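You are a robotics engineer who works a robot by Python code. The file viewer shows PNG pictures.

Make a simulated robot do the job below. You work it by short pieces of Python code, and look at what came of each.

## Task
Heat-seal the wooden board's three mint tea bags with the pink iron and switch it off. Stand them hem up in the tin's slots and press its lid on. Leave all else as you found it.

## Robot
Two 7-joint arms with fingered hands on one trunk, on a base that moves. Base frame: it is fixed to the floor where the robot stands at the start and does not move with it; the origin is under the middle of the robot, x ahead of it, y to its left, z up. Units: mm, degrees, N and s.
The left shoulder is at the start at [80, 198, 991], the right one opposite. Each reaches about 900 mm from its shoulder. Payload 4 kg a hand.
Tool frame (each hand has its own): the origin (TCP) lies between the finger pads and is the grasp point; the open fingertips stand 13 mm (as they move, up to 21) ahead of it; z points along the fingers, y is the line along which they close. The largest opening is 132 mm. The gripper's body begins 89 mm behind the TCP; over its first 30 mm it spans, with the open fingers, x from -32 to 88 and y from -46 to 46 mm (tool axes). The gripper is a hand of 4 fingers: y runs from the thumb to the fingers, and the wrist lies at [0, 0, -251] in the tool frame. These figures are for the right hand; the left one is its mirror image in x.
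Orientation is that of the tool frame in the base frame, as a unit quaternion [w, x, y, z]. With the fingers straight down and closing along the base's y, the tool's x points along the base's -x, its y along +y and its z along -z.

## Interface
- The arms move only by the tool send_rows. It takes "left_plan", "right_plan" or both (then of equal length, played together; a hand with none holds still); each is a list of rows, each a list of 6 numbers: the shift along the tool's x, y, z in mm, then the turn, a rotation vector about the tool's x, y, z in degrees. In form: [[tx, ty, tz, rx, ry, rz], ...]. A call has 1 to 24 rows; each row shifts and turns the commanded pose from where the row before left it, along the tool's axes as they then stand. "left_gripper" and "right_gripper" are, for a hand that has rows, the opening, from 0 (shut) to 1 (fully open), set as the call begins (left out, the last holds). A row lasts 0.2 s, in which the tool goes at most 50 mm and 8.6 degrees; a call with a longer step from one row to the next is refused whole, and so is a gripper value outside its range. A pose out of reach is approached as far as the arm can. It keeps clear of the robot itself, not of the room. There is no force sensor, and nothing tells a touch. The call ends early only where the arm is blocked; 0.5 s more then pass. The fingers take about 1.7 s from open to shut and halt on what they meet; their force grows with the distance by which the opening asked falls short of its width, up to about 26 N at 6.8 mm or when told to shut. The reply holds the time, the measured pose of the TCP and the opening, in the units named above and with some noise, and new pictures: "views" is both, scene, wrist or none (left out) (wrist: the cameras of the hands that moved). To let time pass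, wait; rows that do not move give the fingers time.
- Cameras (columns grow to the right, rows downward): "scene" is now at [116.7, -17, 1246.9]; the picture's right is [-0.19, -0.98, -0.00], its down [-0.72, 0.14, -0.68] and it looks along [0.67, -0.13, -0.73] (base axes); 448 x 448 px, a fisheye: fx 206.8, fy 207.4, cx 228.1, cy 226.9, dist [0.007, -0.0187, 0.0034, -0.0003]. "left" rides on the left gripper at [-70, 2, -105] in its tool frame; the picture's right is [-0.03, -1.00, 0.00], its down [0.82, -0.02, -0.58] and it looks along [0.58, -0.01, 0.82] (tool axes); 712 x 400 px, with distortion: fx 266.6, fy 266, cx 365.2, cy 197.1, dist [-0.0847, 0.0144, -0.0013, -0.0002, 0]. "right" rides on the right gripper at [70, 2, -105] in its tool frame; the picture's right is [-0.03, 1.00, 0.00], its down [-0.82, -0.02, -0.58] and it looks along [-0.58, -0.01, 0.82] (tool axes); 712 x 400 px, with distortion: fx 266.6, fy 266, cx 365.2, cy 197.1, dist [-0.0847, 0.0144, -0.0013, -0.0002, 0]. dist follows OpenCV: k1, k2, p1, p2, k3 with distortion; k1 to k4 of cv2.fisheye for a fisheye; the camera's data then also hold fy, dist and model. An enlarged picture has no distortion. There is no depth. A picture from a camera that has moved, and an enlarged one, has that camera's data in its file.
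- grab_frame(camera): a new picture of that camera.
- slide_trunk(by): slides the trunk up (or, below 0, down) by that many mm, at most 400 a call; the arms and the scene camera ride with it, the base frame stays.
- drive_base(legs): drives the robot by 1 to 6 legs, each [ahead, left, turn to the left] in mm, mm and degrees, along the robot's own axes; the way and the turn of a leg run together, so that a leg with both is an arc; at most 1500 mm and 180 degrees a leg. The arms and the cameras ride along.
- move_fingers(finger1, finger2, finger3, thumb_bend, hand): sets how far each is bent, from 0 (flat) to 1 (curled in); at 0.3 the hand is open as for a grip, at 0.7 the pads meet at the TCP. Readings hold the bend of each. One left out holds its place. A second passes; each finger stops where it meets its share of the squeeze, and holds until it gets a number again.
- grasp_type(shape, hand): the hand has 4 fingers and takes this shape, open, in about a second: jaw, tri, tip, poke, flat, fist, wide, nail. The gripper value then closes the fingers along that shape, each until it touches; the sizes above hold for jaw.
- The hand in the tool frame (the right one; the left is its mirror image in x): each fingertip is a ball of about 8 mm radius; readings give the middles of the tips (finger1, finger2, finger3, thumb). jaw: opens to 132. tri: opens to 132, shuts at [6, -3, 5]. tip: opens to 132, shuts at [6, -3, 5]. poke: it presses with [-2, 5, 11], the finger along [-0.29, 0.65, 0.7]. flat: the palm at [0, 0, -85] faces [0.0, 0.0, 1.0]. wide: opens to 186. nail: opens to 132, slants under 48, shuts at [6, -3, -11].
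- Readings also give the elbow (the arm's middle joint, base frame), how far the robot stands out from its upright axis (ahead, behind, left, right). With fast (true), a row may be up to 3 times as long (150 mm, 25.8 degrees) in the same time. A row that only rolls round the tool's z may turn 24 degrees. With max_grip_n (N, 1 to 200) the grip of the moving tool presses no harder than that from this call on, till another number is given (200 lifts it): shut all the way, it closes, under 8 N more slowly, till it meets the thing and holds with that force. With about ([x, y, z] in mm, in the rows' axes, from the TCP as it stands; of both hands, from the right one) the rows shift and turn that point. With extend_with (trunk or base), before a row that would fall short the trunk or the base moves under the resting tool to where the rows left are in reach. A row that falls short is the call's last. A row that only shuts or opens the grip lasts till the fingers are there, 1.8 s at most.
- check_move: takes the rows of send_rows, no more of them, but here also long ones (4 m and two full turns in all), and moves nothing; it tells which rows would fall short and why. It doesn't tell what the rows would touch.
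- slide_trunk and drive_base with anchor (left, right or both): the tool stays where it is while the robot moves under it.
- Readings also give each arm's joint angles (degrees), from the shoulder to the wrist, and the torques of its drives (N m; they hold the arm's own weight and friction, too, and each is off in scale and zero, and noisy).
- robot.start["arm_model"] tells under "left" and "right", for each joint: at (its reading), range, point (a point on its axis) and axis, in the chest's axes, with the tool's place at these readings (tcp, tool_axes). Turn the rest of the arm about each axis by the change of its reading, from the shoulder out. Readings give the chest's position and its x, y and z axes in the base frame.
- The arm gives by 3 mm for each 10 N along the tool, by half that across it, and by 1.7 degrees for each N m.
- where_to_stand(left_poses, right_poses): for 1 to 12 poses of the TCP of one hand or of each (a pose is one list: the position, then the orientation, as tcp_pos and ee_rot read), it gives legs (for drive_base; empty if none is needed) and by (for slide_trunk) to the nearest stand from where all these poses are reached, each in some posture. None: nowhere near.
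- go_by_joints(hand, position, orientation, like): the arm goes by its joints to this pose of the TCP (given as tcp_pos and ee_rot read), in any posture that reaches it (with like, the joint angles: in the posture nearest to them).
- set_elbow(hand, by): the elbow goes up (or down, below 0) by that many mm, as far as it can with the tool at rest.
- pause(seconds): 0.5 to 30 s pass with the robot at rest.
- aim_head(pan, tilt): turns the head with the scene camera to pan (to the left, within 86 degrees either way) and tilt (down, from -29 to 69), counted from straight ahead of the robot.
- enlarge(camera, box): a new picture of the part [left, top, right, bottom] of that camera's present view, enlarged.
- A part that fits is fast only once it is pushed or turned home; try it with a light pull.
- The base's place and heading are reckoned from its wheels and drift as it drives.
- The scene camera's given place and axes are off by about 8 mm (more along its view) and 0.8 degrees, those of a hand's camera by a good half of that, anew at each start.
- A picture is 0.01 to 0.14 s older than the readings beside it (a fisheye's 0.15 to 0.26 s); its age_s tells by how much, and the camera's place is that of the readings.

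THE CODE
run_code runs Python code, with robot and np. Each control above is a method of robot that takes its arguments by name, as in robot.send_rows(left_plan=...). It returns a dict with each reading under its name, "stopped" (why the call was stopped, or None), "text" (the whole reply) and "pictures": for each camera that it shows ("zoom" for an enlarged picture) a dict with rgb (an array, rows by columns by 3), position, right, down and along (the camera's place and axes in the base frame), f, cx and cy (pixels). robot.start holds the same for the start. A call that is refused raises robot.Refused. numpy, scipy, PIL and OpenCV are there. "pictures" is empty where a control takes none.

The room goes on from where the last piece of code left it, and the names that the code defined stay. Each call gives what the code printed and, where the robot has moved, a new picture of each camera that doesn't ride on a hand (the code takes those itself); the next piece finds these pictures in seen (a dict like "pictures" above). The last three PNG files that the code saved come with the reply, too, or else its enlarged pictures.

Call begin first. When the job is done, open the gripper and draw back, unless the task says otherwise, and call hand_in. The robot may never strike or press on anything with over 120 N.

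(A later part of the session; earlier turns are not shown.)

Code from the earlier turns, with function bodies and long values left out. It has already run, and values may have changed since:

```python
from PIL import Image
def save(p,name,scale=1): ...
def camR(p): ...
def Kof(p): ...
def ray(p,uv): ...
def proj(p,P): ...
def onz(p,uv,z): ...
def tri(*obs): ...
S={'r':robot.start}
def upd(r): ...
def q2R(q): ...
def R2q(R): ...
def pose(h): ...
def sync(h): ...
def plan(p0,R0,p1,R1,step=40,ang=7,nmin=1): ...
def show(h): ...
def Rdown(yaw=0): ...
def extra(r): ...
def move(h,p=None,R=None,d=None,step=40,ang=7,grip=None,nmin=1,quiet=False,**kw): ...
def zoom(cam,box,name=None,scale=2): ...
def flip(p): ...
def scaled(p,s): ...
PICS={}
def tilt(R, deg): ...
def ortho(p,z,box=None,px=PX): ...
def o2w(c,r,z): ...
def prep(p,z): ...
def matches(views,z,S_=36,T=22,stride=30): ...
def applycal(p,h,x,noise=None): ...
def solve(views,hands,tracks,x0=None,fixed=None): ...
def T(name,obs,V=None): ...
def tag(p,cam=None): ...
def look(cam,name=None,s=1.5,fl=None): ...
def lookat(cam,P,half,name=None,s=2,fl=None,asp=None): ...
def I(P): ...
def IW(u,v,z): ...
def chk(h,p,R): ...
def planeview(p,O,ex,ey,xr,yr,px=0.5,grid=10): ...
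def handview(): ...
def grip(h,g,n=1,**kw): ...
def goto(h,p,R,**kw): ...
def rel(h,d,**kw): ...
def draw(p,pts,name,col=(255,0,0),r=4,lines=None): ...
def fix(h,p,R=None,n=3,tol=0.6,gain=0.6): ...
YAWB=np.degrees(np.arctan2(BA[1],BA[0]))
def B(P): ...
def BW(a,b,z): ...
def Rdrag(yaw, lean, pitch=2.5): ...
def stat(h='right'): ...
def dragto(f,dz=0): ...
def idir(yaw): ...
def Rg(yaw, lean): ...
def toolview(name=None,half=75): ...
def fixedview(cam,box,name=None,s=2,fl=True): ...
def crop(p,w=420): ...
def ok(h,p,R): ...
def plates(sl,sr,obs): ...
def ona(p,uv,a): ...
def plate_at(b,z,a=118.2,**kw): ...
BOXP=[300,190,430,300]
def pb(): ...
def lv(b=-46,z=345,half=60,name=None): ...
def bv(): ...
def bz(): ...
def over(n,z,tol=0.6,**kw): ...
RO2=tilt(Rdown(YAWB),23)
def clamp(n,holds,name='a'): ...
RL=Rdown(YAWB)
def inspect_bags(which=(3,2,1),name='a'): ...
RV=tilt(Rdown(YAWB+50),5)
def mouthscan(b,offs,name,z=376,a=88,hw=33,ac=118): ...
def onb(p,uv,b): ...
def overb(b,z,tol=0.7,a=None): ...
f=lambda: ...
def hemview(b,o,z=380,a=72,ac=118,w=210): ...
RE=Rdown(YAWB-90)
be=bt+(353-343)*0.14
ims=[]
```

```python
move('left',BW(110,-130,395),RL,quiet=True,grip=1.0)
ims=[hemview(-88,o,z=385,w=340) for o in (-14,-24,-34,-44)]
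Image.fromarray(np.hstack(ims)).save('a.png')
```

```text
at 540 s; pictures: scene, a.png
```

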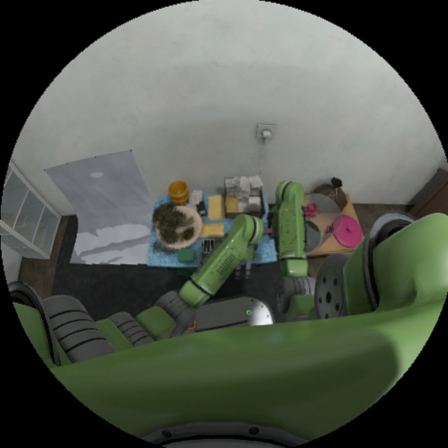

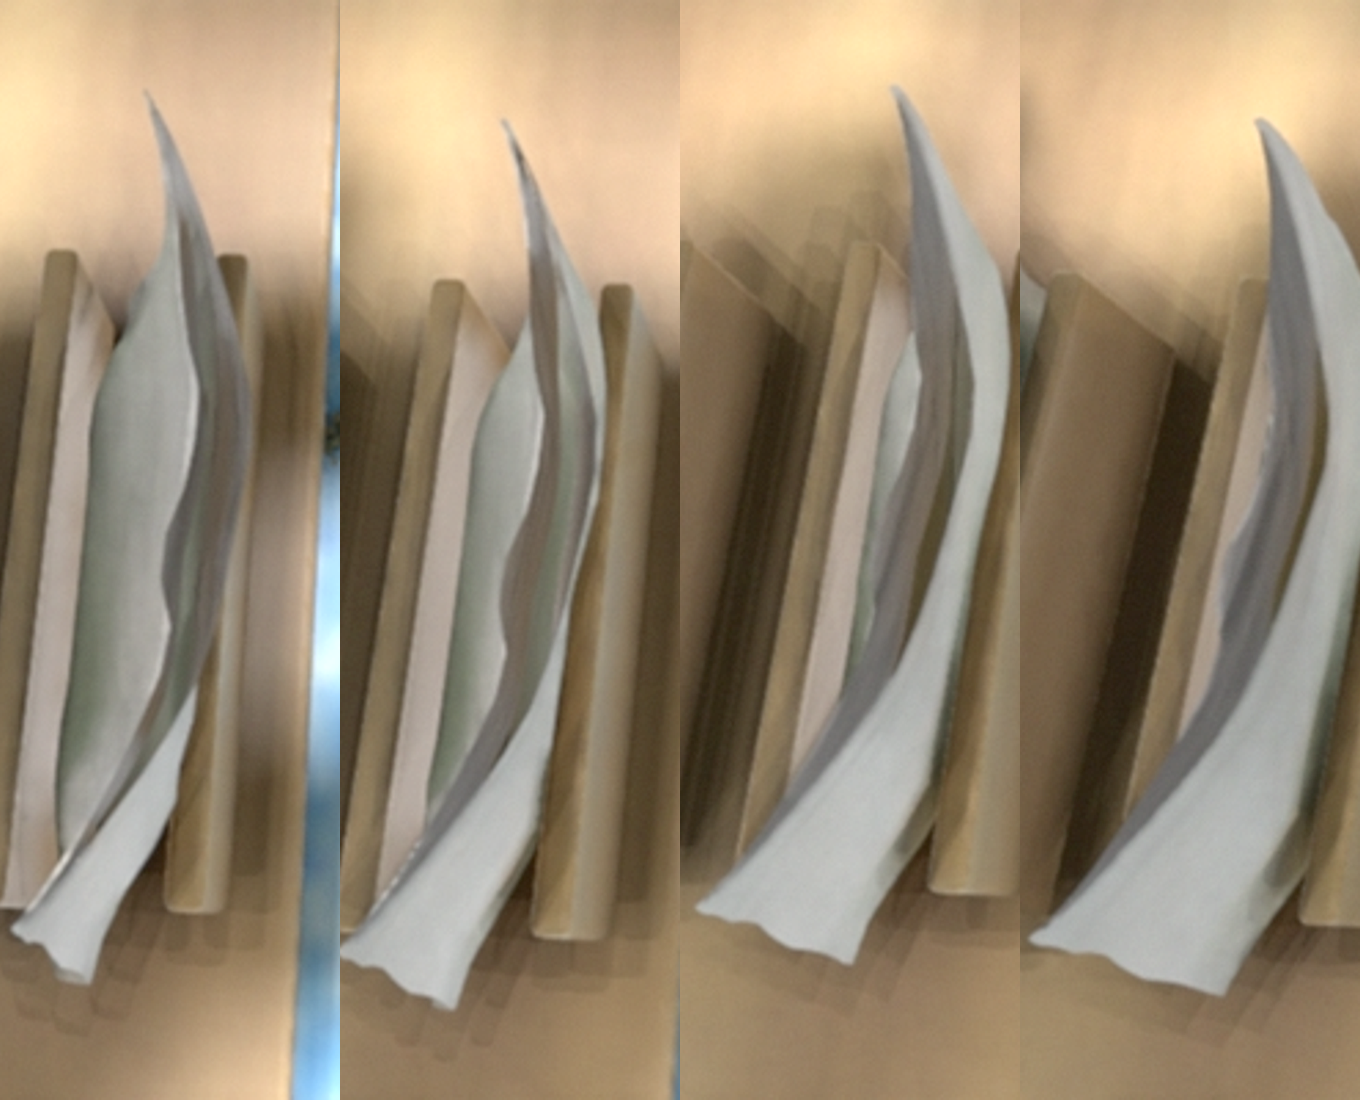

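```python
RF=tilt(Rdown(YAWB+90),20)
move('left',BW(118,-150,400),RL,quiet=True)
print(ok('left',BW(118,-125,375),RF))
move('left',BW(118,-150,395),RF,quiet=True)
move('left',BW(118,-128,362),RF,quiet=True)
import cv2
def avgview(cam,P,half,n=4):
    zs=[lookat(cam,P,half,None) for _ in range(n)]
    z=dict(zs[0]);z['rgb']=np.mean([q['rgb'].astype(float) for q in zs],0);return z
z=avgview('left',BW(118,-85,340),48)
Image.fromarray(z['rgb'].astype(np.uint8)).save('a.png')
g=z['rgb'].mean(2);hp=cv2.GaussianBlur(g,(0,0),1.5)-cv2.GaussianBlur(g,(0,0),25)
Image.fromarray(np.clip(128+hp*14,0,255).astype(np.uint8)).save('b.png')
```

```text
(True, 'every row is in reach')
at 544 s; pictures: scene, a.png, b.png
```

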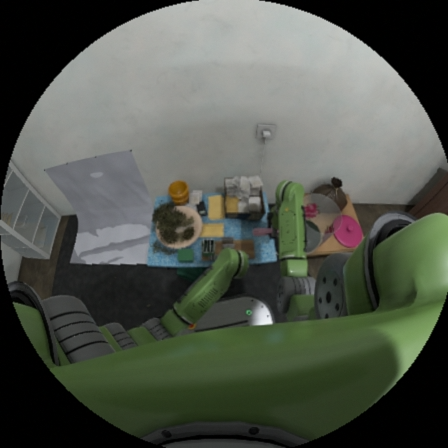

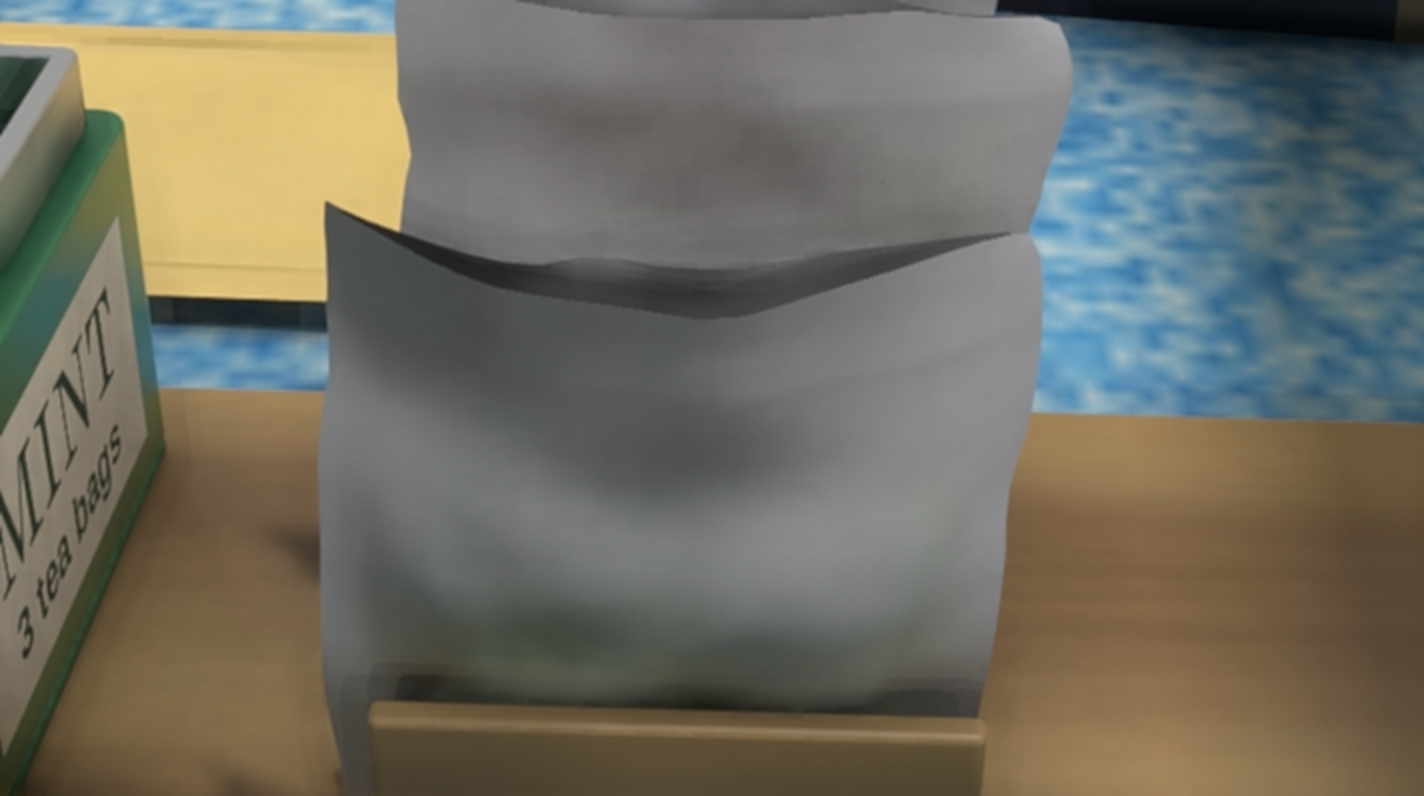

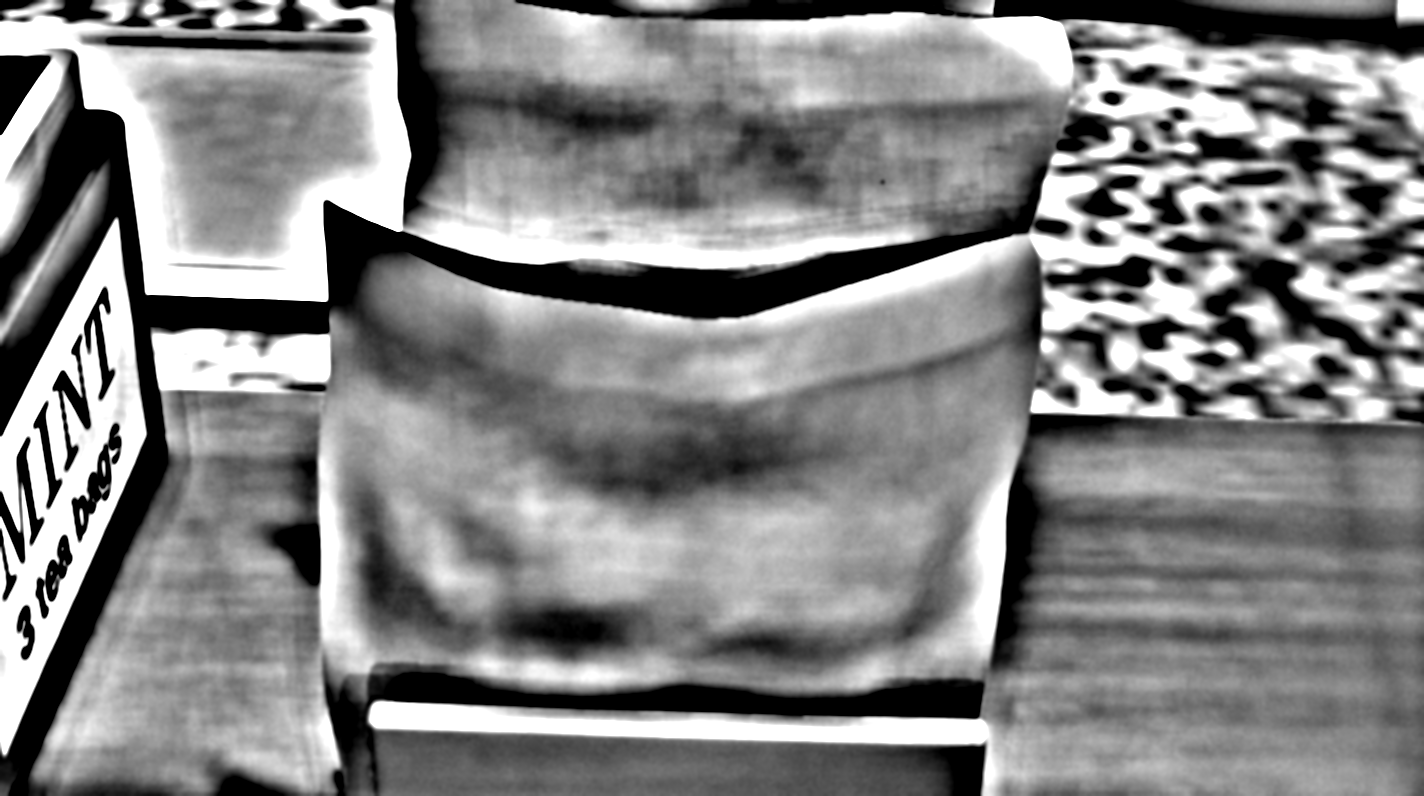

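```python
print(list(PICS.keys()))
g=PICS['lz.png']['rgb'].astype(float).mean(2);hp=cv2.GaussianBlur(g,(0,0),2)-cv2.GaussianBlur(g,(0,0),20)
Image.fromarray(np.clip(128+hp*16,0,255).astype(np.uint8)).save('b.png')
import os;print(sorted(os.listdir('.')))
```

```text
['w1', 'w1a', 'w1b', 'w2a', 'w2b', 'w3', 'w3a', 'w3b', 'w3c', 'w4', 'w5', 'w6', 'w7', 'w7f', 'a', 'b', 'c', 'l.png', 'r.png', 'lz.png', 'l', 'lz']
['.link', '.mark', '.new', '.shown', 'a.png', 'b.png', 'c.png', 'l.png', 'l.png.png', 'lz.png', 'lz.png.png', 'now.json', 'pics', 'printed.txt', 'r.png.png', 'ref_all.png', 'w1.png', 'w1a.png', 'w1b.png', 'w2a.png', 'w2b.png', 'w3.png', 'w3a.png', 'w3b.png', 'w3c.png', 'w4.png', 'w5.png', 'w6.png', 'w7.png', 'w7f.png']
at 544 s; pictures: b.png
```

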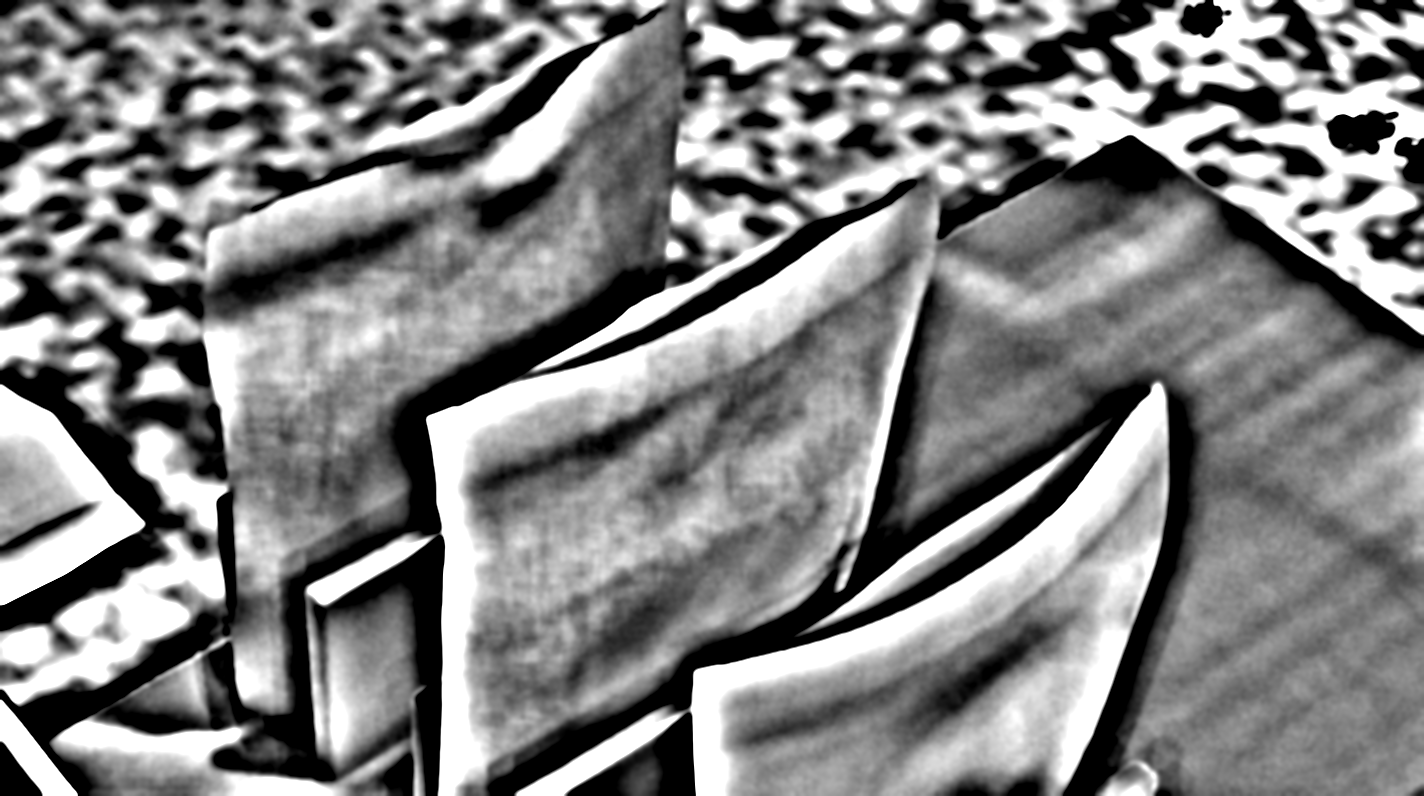

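```python
move('left',BW(118,-150,400),RF,quiet=True)
move('left',BW(118,-110,400),RL,quiet=True)
move('left',BW(80,-48,395),RL,quiet=True)
pA=lookat('left',BW(118,-50,352),80,'a',fl=True)
move('left',BW(190,-110,405),RV,quiet=True)
pB=lookat('left',BW(118,-50,345),75,'b')
```

```text
at 551 s; pictures: scene, a.png, b.png
```

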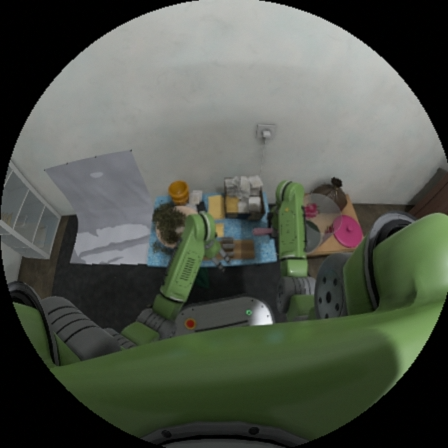

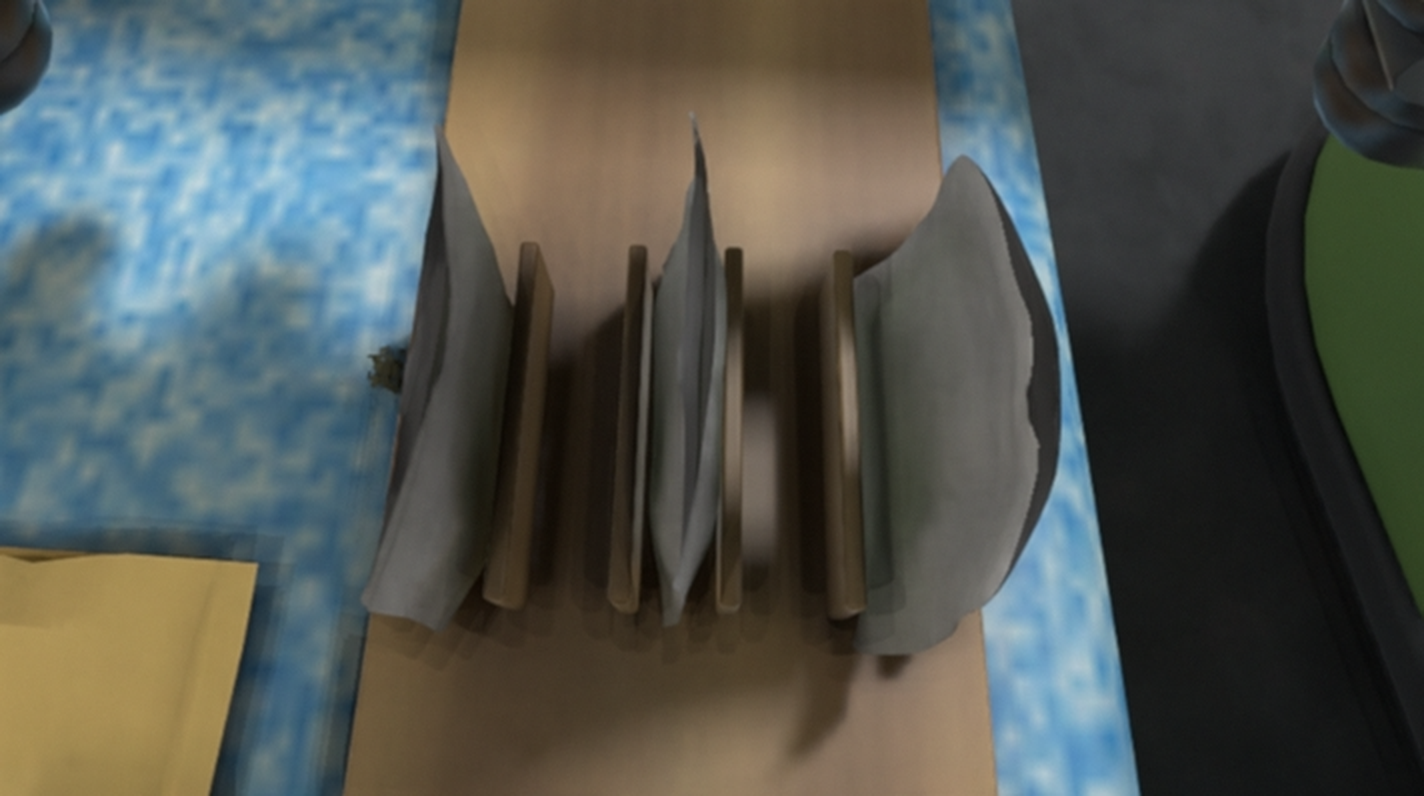

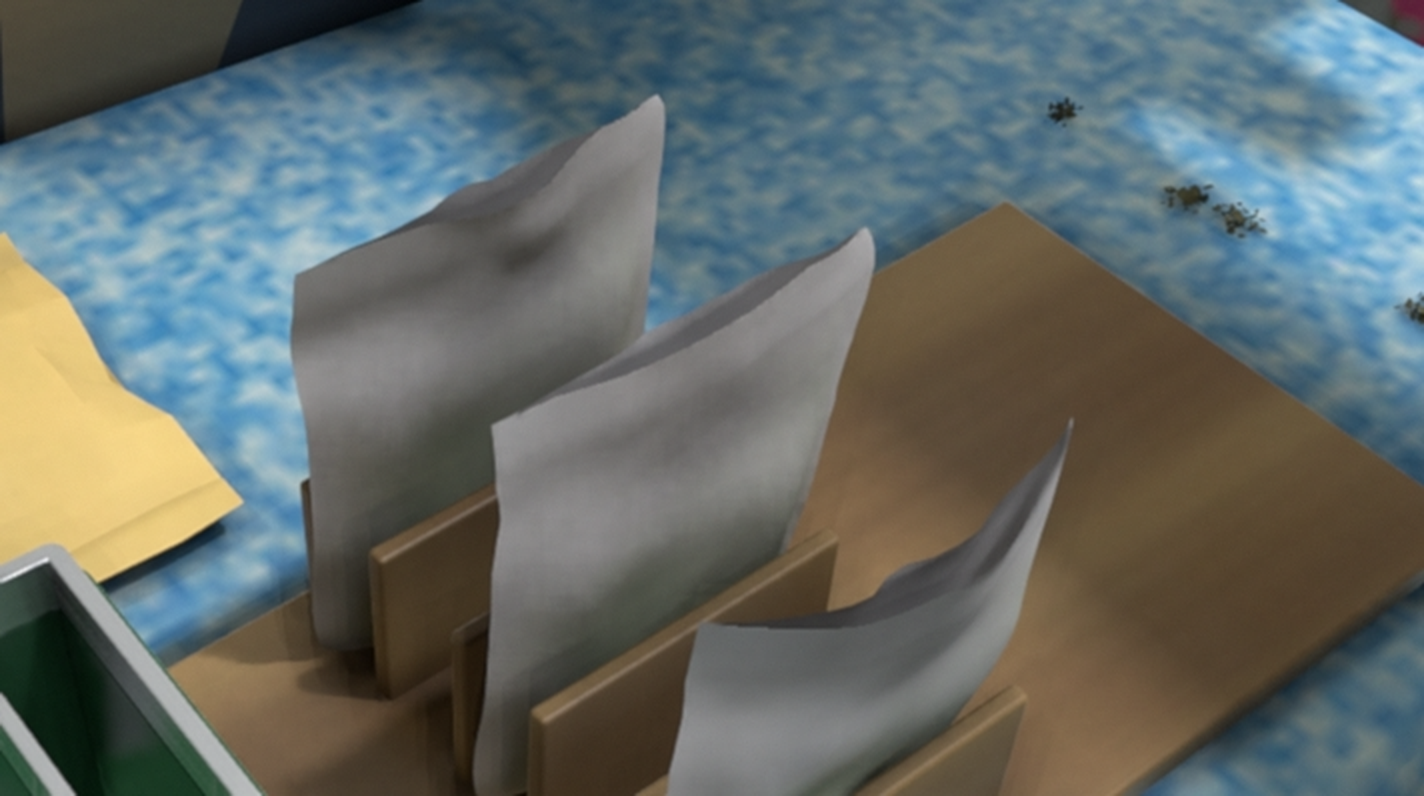

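```python
for k,(u,v) in {'3r':((441,124),(658,96)),'3l':((363,603),(296,274)),'2r':((692,113),(866,228)),'2l':((672,590),(492,424)),'1r':((965,155),(1072,418)),'1l':((983,606),(699,624))}.items():
    P,e=tri((pA,u),(pB,v));print(k,B(P),e.round(1))
move('left',BW(266,-60,415),RO2,quiet=True)
move('left',BW(266,-45,376),RO2,quiet=True)
SEALA=58.5
overb(-49.5,388,tol=1.0)
r=grip('right',0.0,max_grip_n=3);upd(robot.pause(seconds=1.2))
overb(-49.5,378,tol=1.0)
save(lv(-46,352,50),'a.png')
save(fixedview('right',BOXP),'b.png')
```

```text
3r [ 92.1 -16.9 355.2] [1. 1.]
3l [144.2 -16.  354.1] [0.6 0.6]
2r [ 89.6 -49.2 354.8] [0.7 0.7]
2l [142.5 -48.4 355.2] [0.6 0.6]
1r [ 94.3 -84.2 354.7] [0.6 0.6]
1l [143.3 -81.2 354.4] [0.6 0.6]
right at [ 636.8 -157.9  387.8] off [ 0.4 -0.8 -0.2] rot [0. 0. 0.]
B [ 57.8 -49.  387.8] want [ 58.5 -49.5 388. ]
open 23.4 bend [0.64, 0.64, 0.63, 0.63] [[17.9, 17.4, 4.5], [-18.0, 19.1, 4.7], [-17.9, -18.9, 5.4], [18.2, -19.1, 5.6]] []
right at [ 635.5 -156.8  379.1] off [-0.9  0.3  1.1] rot [0. 0. 0.]
B [ 58.7 -50.4 379.1] want [ 58.5 -49.5 378. ]
at 562 s; pictures: scene, a.png, b.png
```

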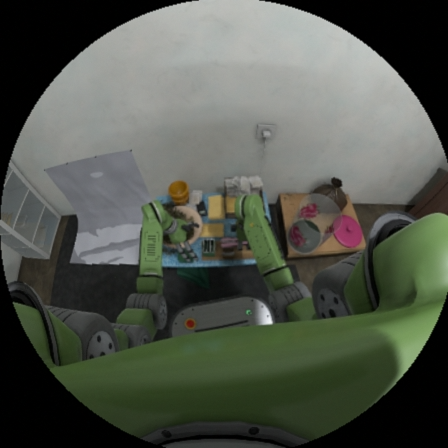

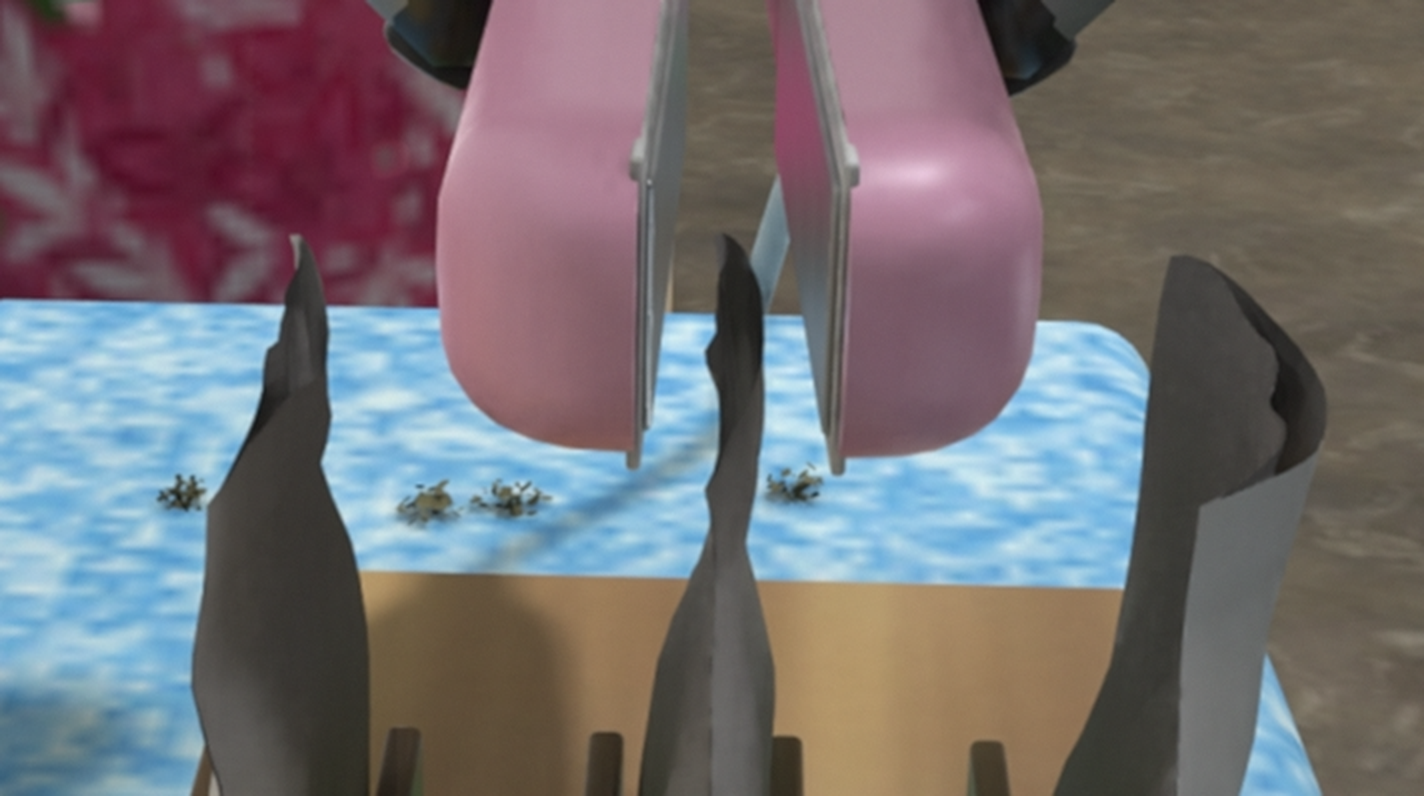

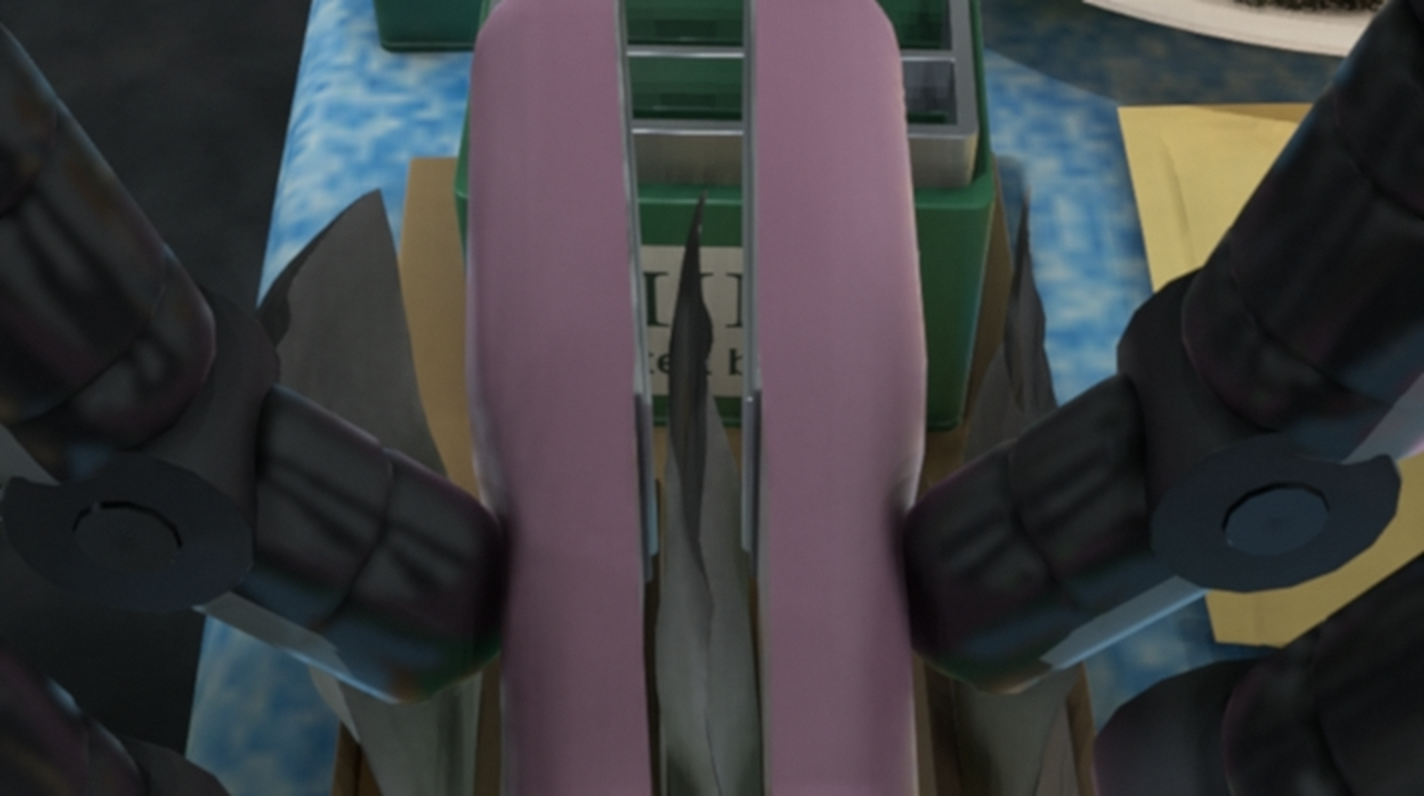

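```python
SEALA=58.3
overb(-50,366,tol=1.2)
overb(-49.5,357,tol=0.7)
uv=proj(robot.grab_frame(camera='left')['pictures']['left'],BW(118,-46,349));box=[int(uv[0]-59),int(uv[1]-33),int(uv[0]+59),int(uv[1]+33)]
pre=fixedview('left',box);save(pre,'b.png')
print(B(pose('right')[0]))
```

```text
right at [ 635.7 -157.9  365.5] off [-0.2 -0.7 -0.5] rot [0. 0. 0.]
B [ 57.6 -50.1 365.5] want [ 58.3 -50.  366. ]
right at [ 636.1 -157.7  357.1] off [-0.3 -0.4  0.1] rot [0. 0. 0.]
B [ 57.9 -49.7 357.1] want [ 58.3 -49.5 357. ]
[ 57.9 -49.7 357.1]
at 564 s; pictures: scene, b.png
```

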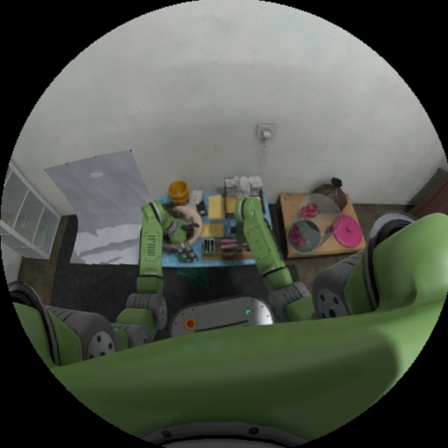

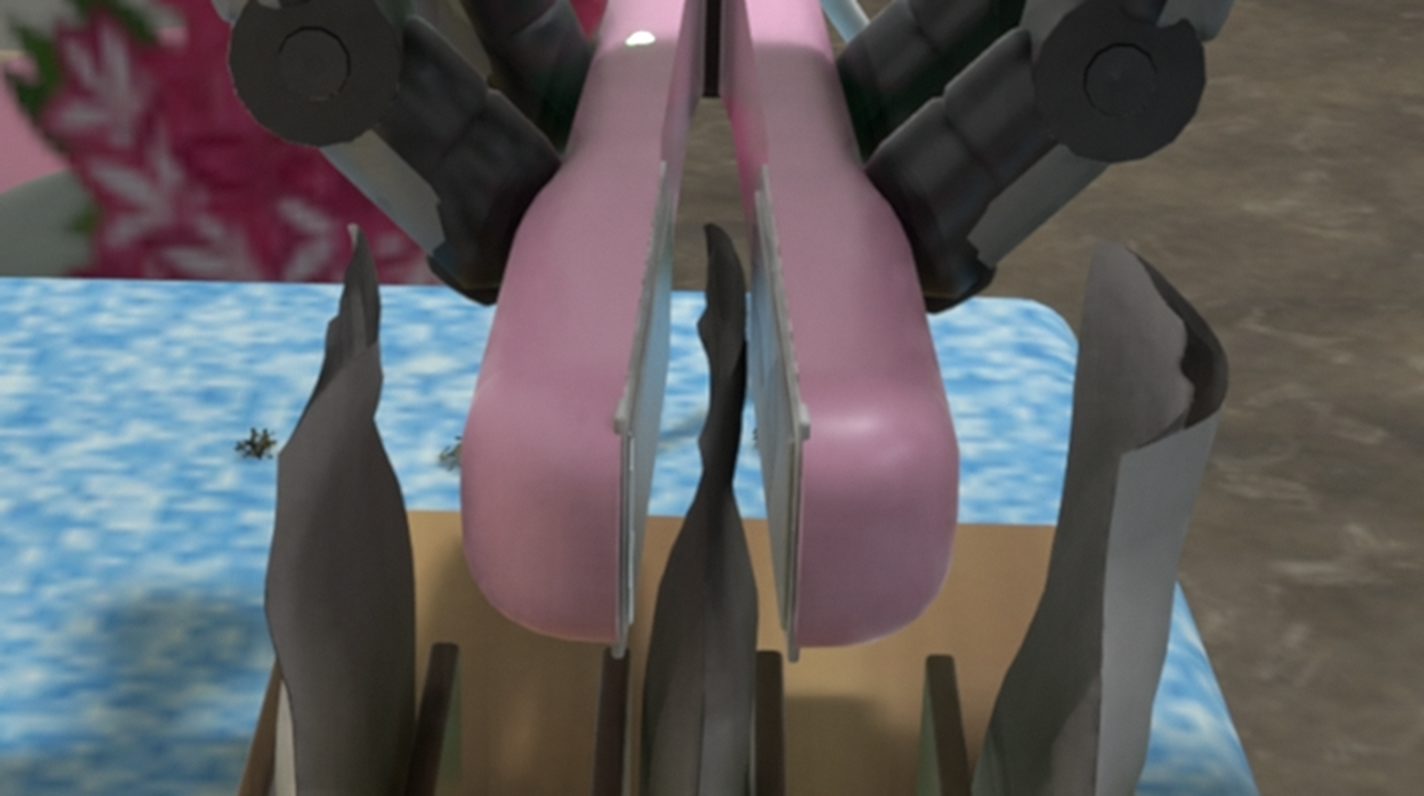

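```python
overb(-49.5,362.3,tol=0.6)
def tl(box,T,dt=0.5,w=140,name='a',rel=True):
    f=lambda: crop(fixedview('left',box),w)
    ims=[f()];ts=[0]
    t0=upd(robot.pause(seconds=0.5))['time']
    r=grip('right',0.0,max_grip_n=200);ims.append(f());ts.append(round(r['time']-t0,1))
    while r['time']-t0<T-dt*0.5:
        r=upd(robot.pause(seconds=dt));ims.append(f());ts.append(round(r['time']-t0,1))
    if rel:
        r=grip('right',0.0,max_grip_n=3);ts.append(round(r['time']-t0,1))
        r=upd(robot.pause(seconds=1));ims.append(f())
    print(ts)
    Image.fromarray(np.hstack(ims)).save(name+'.png');return ims
ims=tl(box,3.6,0.5,w=170)
```

```text
right at [ 636.4 -157.9  362. ] off [ 0.  -0.6 -0.3] rot [0. 0. 0.]
B [ 57.7 -49.4 362. ] want [ 58.3 -49.5 362.3]
open 24.8 bend [0.65, 0.65, 0.66, 0.63] [[17.8, 16.7, 3.9], [-18.2, 18.5, 3.2], [-17.6, -16.1, 4.3], [18.6, -15.7, 3.2]] []
open 24.4 bend [0.65, 0.64, 0.64, 0.63] [[17.8, 16.7, 3.9], [-18.2, 18.5, 3.2], [-18.1, -18.3, 3.7], [17.9, -17.7, 4.1]] []
[0, 0.7, 1.4, 2.0, 2.5, 3.0, 3.5, 4.2]
at 572 s; pictures: scene, a.png
```

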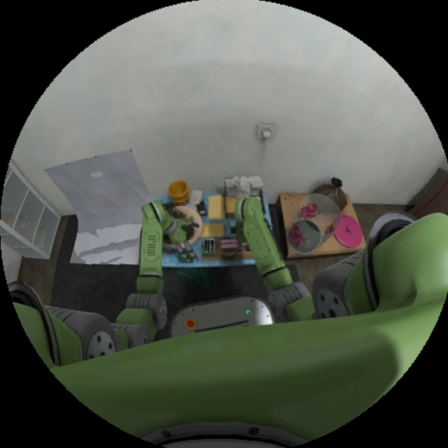

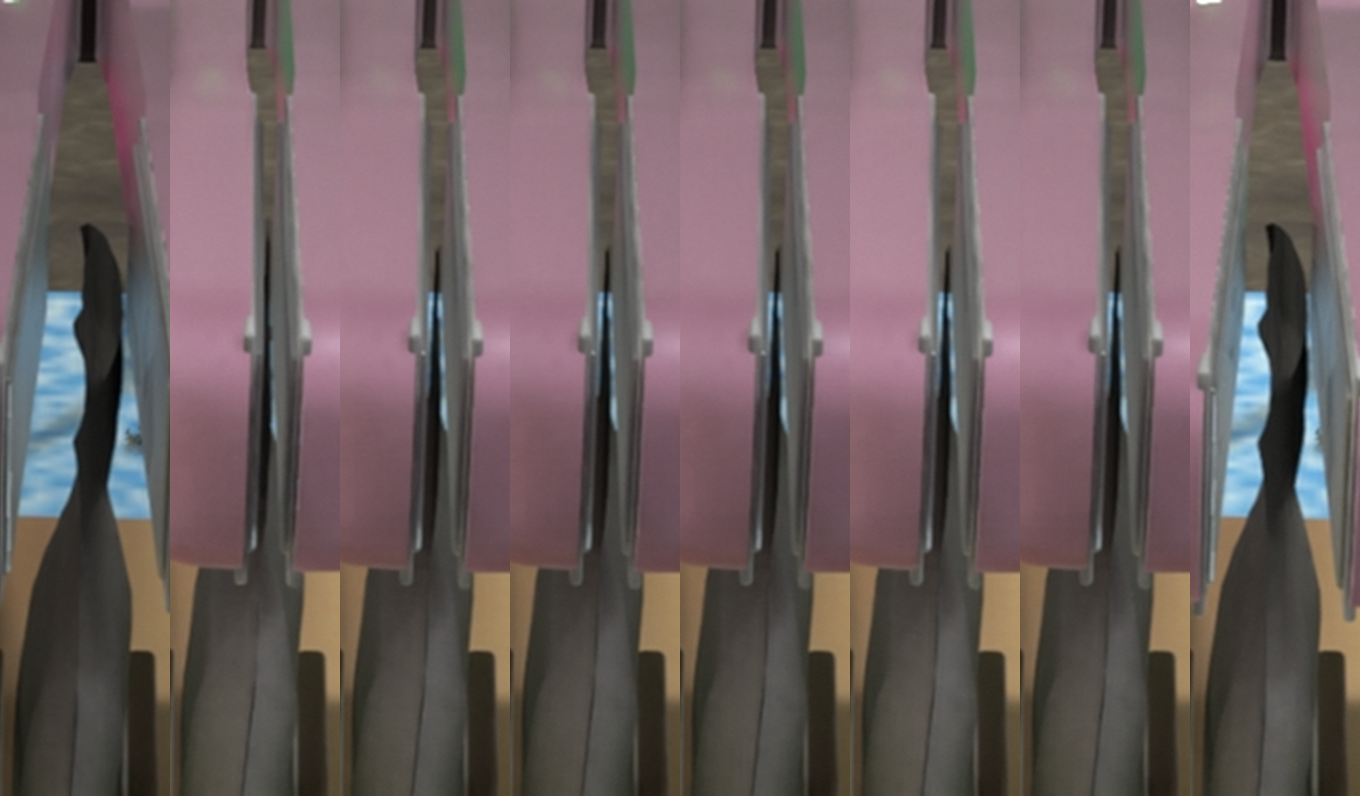

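```python
overb(-49.5,385,tol=2)
r=grip('right',0.0,max_grip_n=7)
move('left',BW(230,-49,410),RO2,quiet=True)
r=upd(robot.grasp_type(shape='tip',hand='left'));print(r['left_fingertips'],r['left_bend'])
r=grip('left',34/132,n=2,max_grip_n=200)
look('left','l')
zoom('scene',[170,190,300,290],'s.png')
```

```text
right at [ 636.4 -155.7  386.1] off [0.  1.6 1.1] rot [-0.  -0.2  0. ]
B [ 59.9 -49.7 386.1] want [ 58.3 -49.5 385. ]
open 24.9 bend [0.65, 0.64, 0.64, 0.63] [[17.7, 17.8, 3.6], [-18.3, 17.4, 3.5], [-18.6, -17.5, 4.2], [18.1, -18.4, 4.5]] []
[[-17.7, 73.6, 5.1], [17.7, 74.1, 5.0], [17.9, -74.1, 6.6], [-18.1, -73.6, 6.1]] [0.3, 0.29, 0.3, 0.3]
open 34.8 bend [0.6, 0.6, 0.6, 0.59] [[-18.2, 24.5, 4.3], [19.0, 23.7, 5.2], [17.7, -24.9, 4.9], [-18.5, -25.2, 5.4]] []
at 578 s; pictures: scene, l.png, s.png
```

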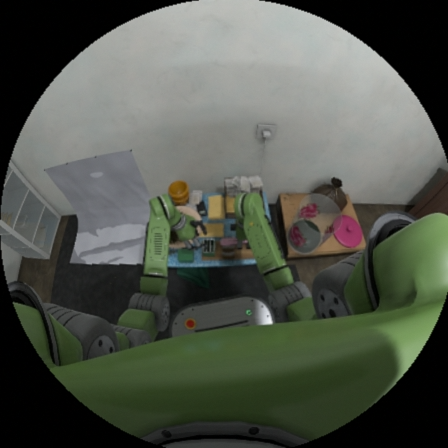

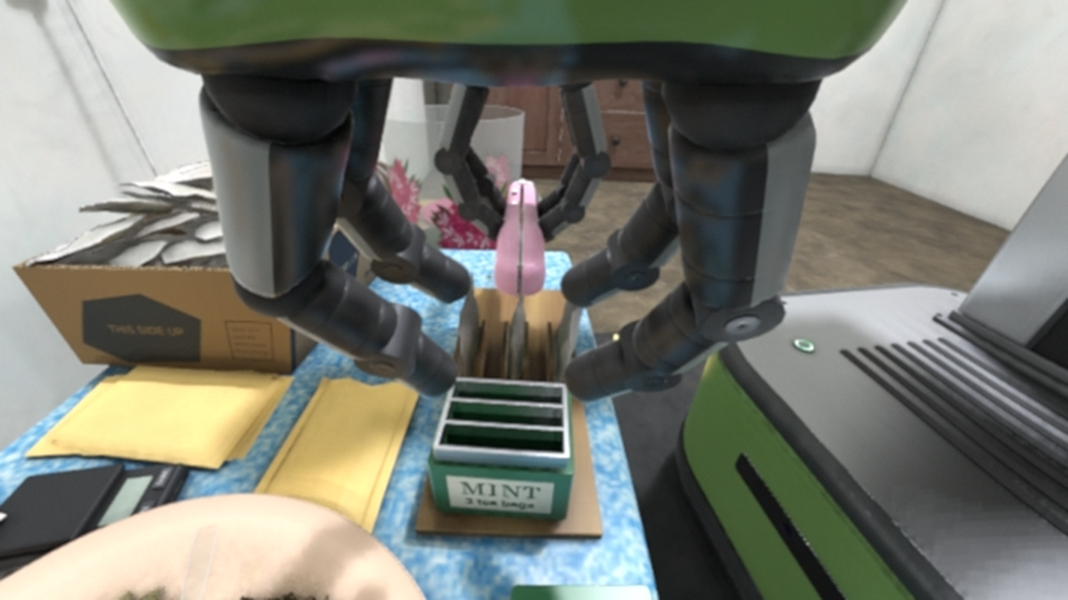

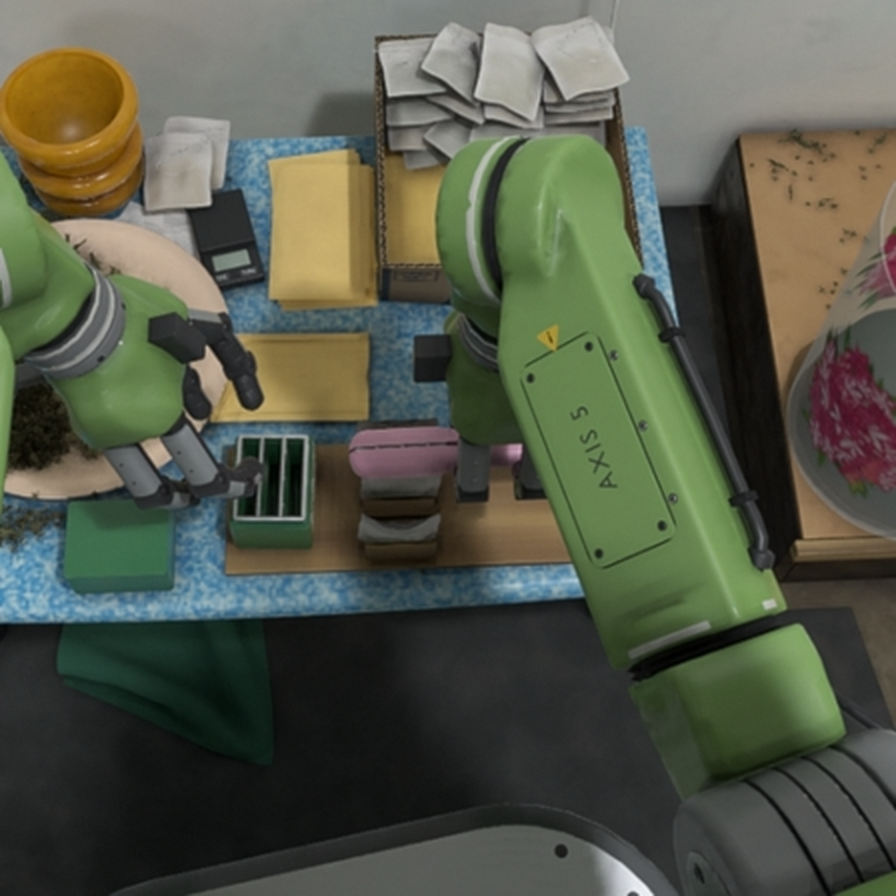

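```python
r=upd(robot.grasp_type(shape='jaw',hand='left'))
r=grip('left',36/132,n=1)
SEALA=60.3
overb(-17.5,386,tol=1.2)
for a in (124,132,143):
    for t in (8,12,16,20,23):
        print(a,t,ok('left',BW(a,-17.5,384),tilt(Rdown(YAWB),t)))
```

```text
open 30.6 bend [0.65, 0.65, 0.65, 0.6] [[-17.7, 17.7, 3.3], [18.5, 17.8, 3.1], [18.4, -17.8, 3.8], [-18.6, -22.3, 4.1]] []
right at [ 667.4 -161.1  385.2] off [-0.9 -0.4 -0.8] rot [-0.1  0.2 -0. ]
B [ 59.8 -18.3 385.2] want [ 60.3 -17.5 386. ]
124 8 (True, 'every row is in reach')
124 12 (True, 'every row is in reach')
124 16 (True, 'every row is in reach')
124 20 (True, 'every row is in reach')
124 23 (False, 'left hand would fall short: row 2 (row 2: joint 5 at its end (1 is at the shoulder); short by 31.0 mm and 0.0 degrees; another posture of the arm reaches the last pose; with extend_with the robot looks for a place from which the rows are in reach)')
132 8 (True, 'every row is in reach')
132 12 (True, 'every row is in reach')
132 16 (True, 'every row is in reach')
132 20 (True, 'every row is in reach')
132 23 (False, 'left hand would fall short: row 2 (row 2: joint 3, 5 at its end (1 is at the shoulder); short by 18.0 mm and 1.0 degrees; another posture of the arm reaches the last pose; with extend_with the robot looks for a place from which the rows are in reach)')
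143 8 (True, 'every row is in reach')
143 12 (True, 'every row is in reach')
143 16 (True, 'every row is in reach')
143 20 (True, 'every row is in reach')
143 23 (False, 'left hand would fall short: row 2 (row 2: joint 5 at its end (1 is at the shoulder); short by 19.0 mm and 0.0 degrees; another posture of the arm reaches the last pose; with extend_with the robot looks for a place from which the rows are in reach)')
at 584 s; pictures: scene
```

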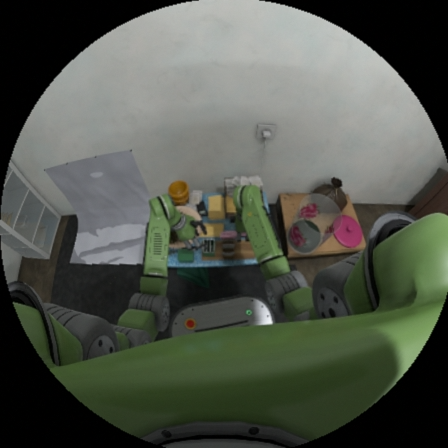

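```python
r=upd(robot.pause(seconds=0.5));print(r['left_opening'],r['left_fingertips'],r['left_bend'])
r=grip('left',44/132,n=2)
RA=tilt(Rdown(YAWB),18)
move('left',BW(200,-17.5,405),RA,quiet=True)
move('left',BW(165,-17.5,405),RA)
r=S['r'];print(r['left_opening'],r['left_fingertips'],r['left_bend'])
look('left','l')
zoom('scene',[180,170,290,270],'s.png')
```

```text
36.0 [[-18.4, 25.4, 4.7], [18.1, 26.1, 5.2], [18.3, -25.6, 4.3], [-18.2, -26.1, 4.8]] [0.59, 0.59, 0.59, 0.59]
open 43.4 bend [0.57, 0.57, 0.57, 0.57] [[-18.0, 30.3, 5.4], [17.9, 29.2, 4.7], [18.4, -29.6, 5.9], [-18.5, -29.9, 4.4]] []
["left joints allow a turn about the tool's z of: [150.0, -190.0]"]
left t 586.8 pos [685.7 -56.1 404.2] err [-0.   1.4 -0.8] rot err [-0.1  0.  -0.7] open 43.6
43.6 [[-18.0, 30.3, 5.4], [17.9, 29.2, 4.7], [18.4, -29.6, 5.9], [-18.5, -29.9, 4.4]] [0.57, 0.57, 0.57, 0.57]
at 587 s; pictures: scene, l.png, s.png
```

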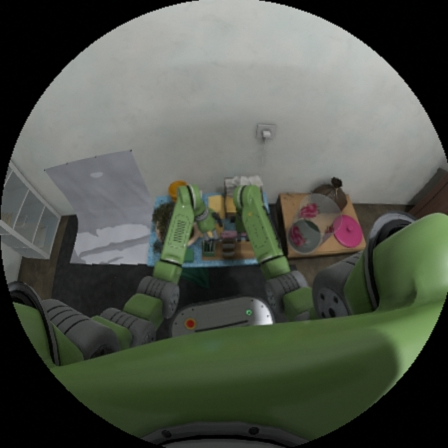

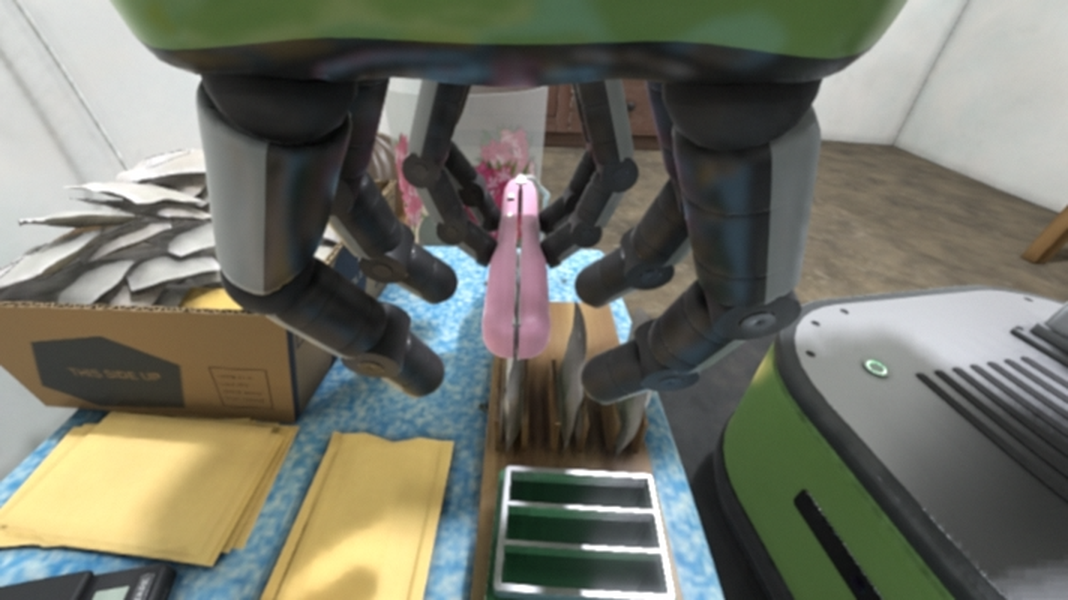

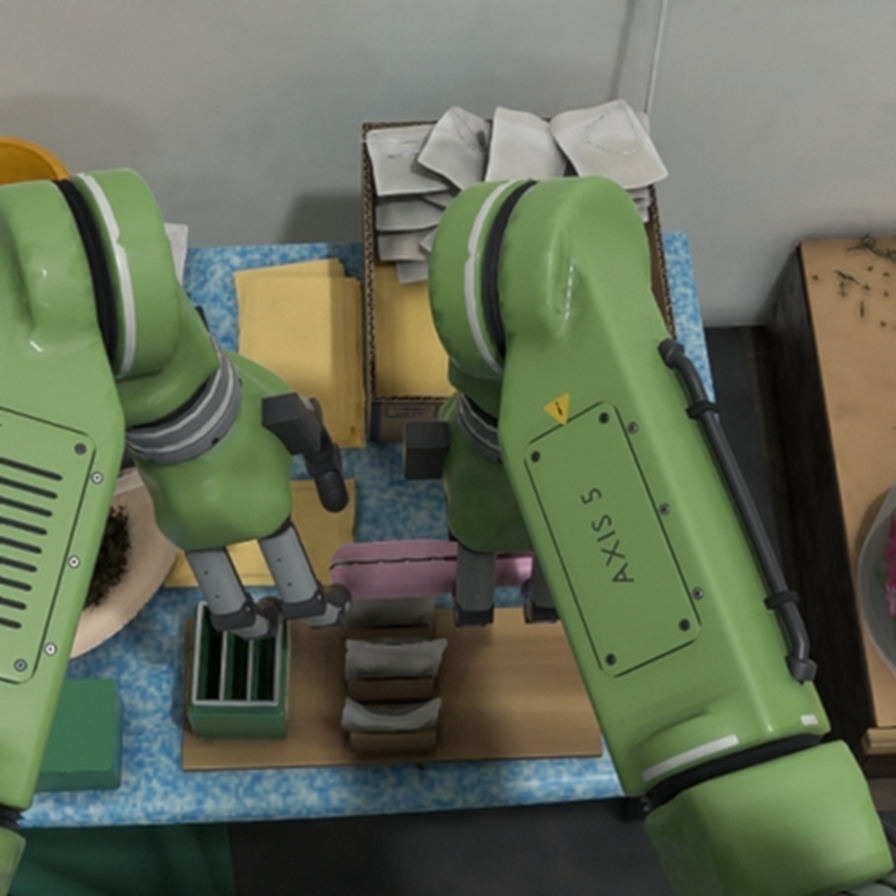

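```python
r=grip('right',0.0,max_grip_n=3);upd(robot.pause(seconds=1.2))
overb(-17.5,377,tol=1.0)
move('left',BW(160,-17.5,400),RA,quiet=True)
save(lv(-16,355,45),'a.png')
save(fixedview('right',BOXP),'b.png')
```

```text
open 26.0 bend [0.64, 0.64, 0.63, 0.62] [[18.6, 18.0, 4.0], [-18.4, 18.7, 4.6], [-18.4, -20.1, 5.6], [18.4, -19.5, 4.7]] []
right at [ 668.1 -159.8  376.8] off [-0.2  0.9 -0.2] rot [-0.1  0.2 -0. ]
B [ 61.2 -17.8 376.8] want [ 60.3 -17.5 377. ]
at 590 s; pictures: scene, a.png, b.png
```

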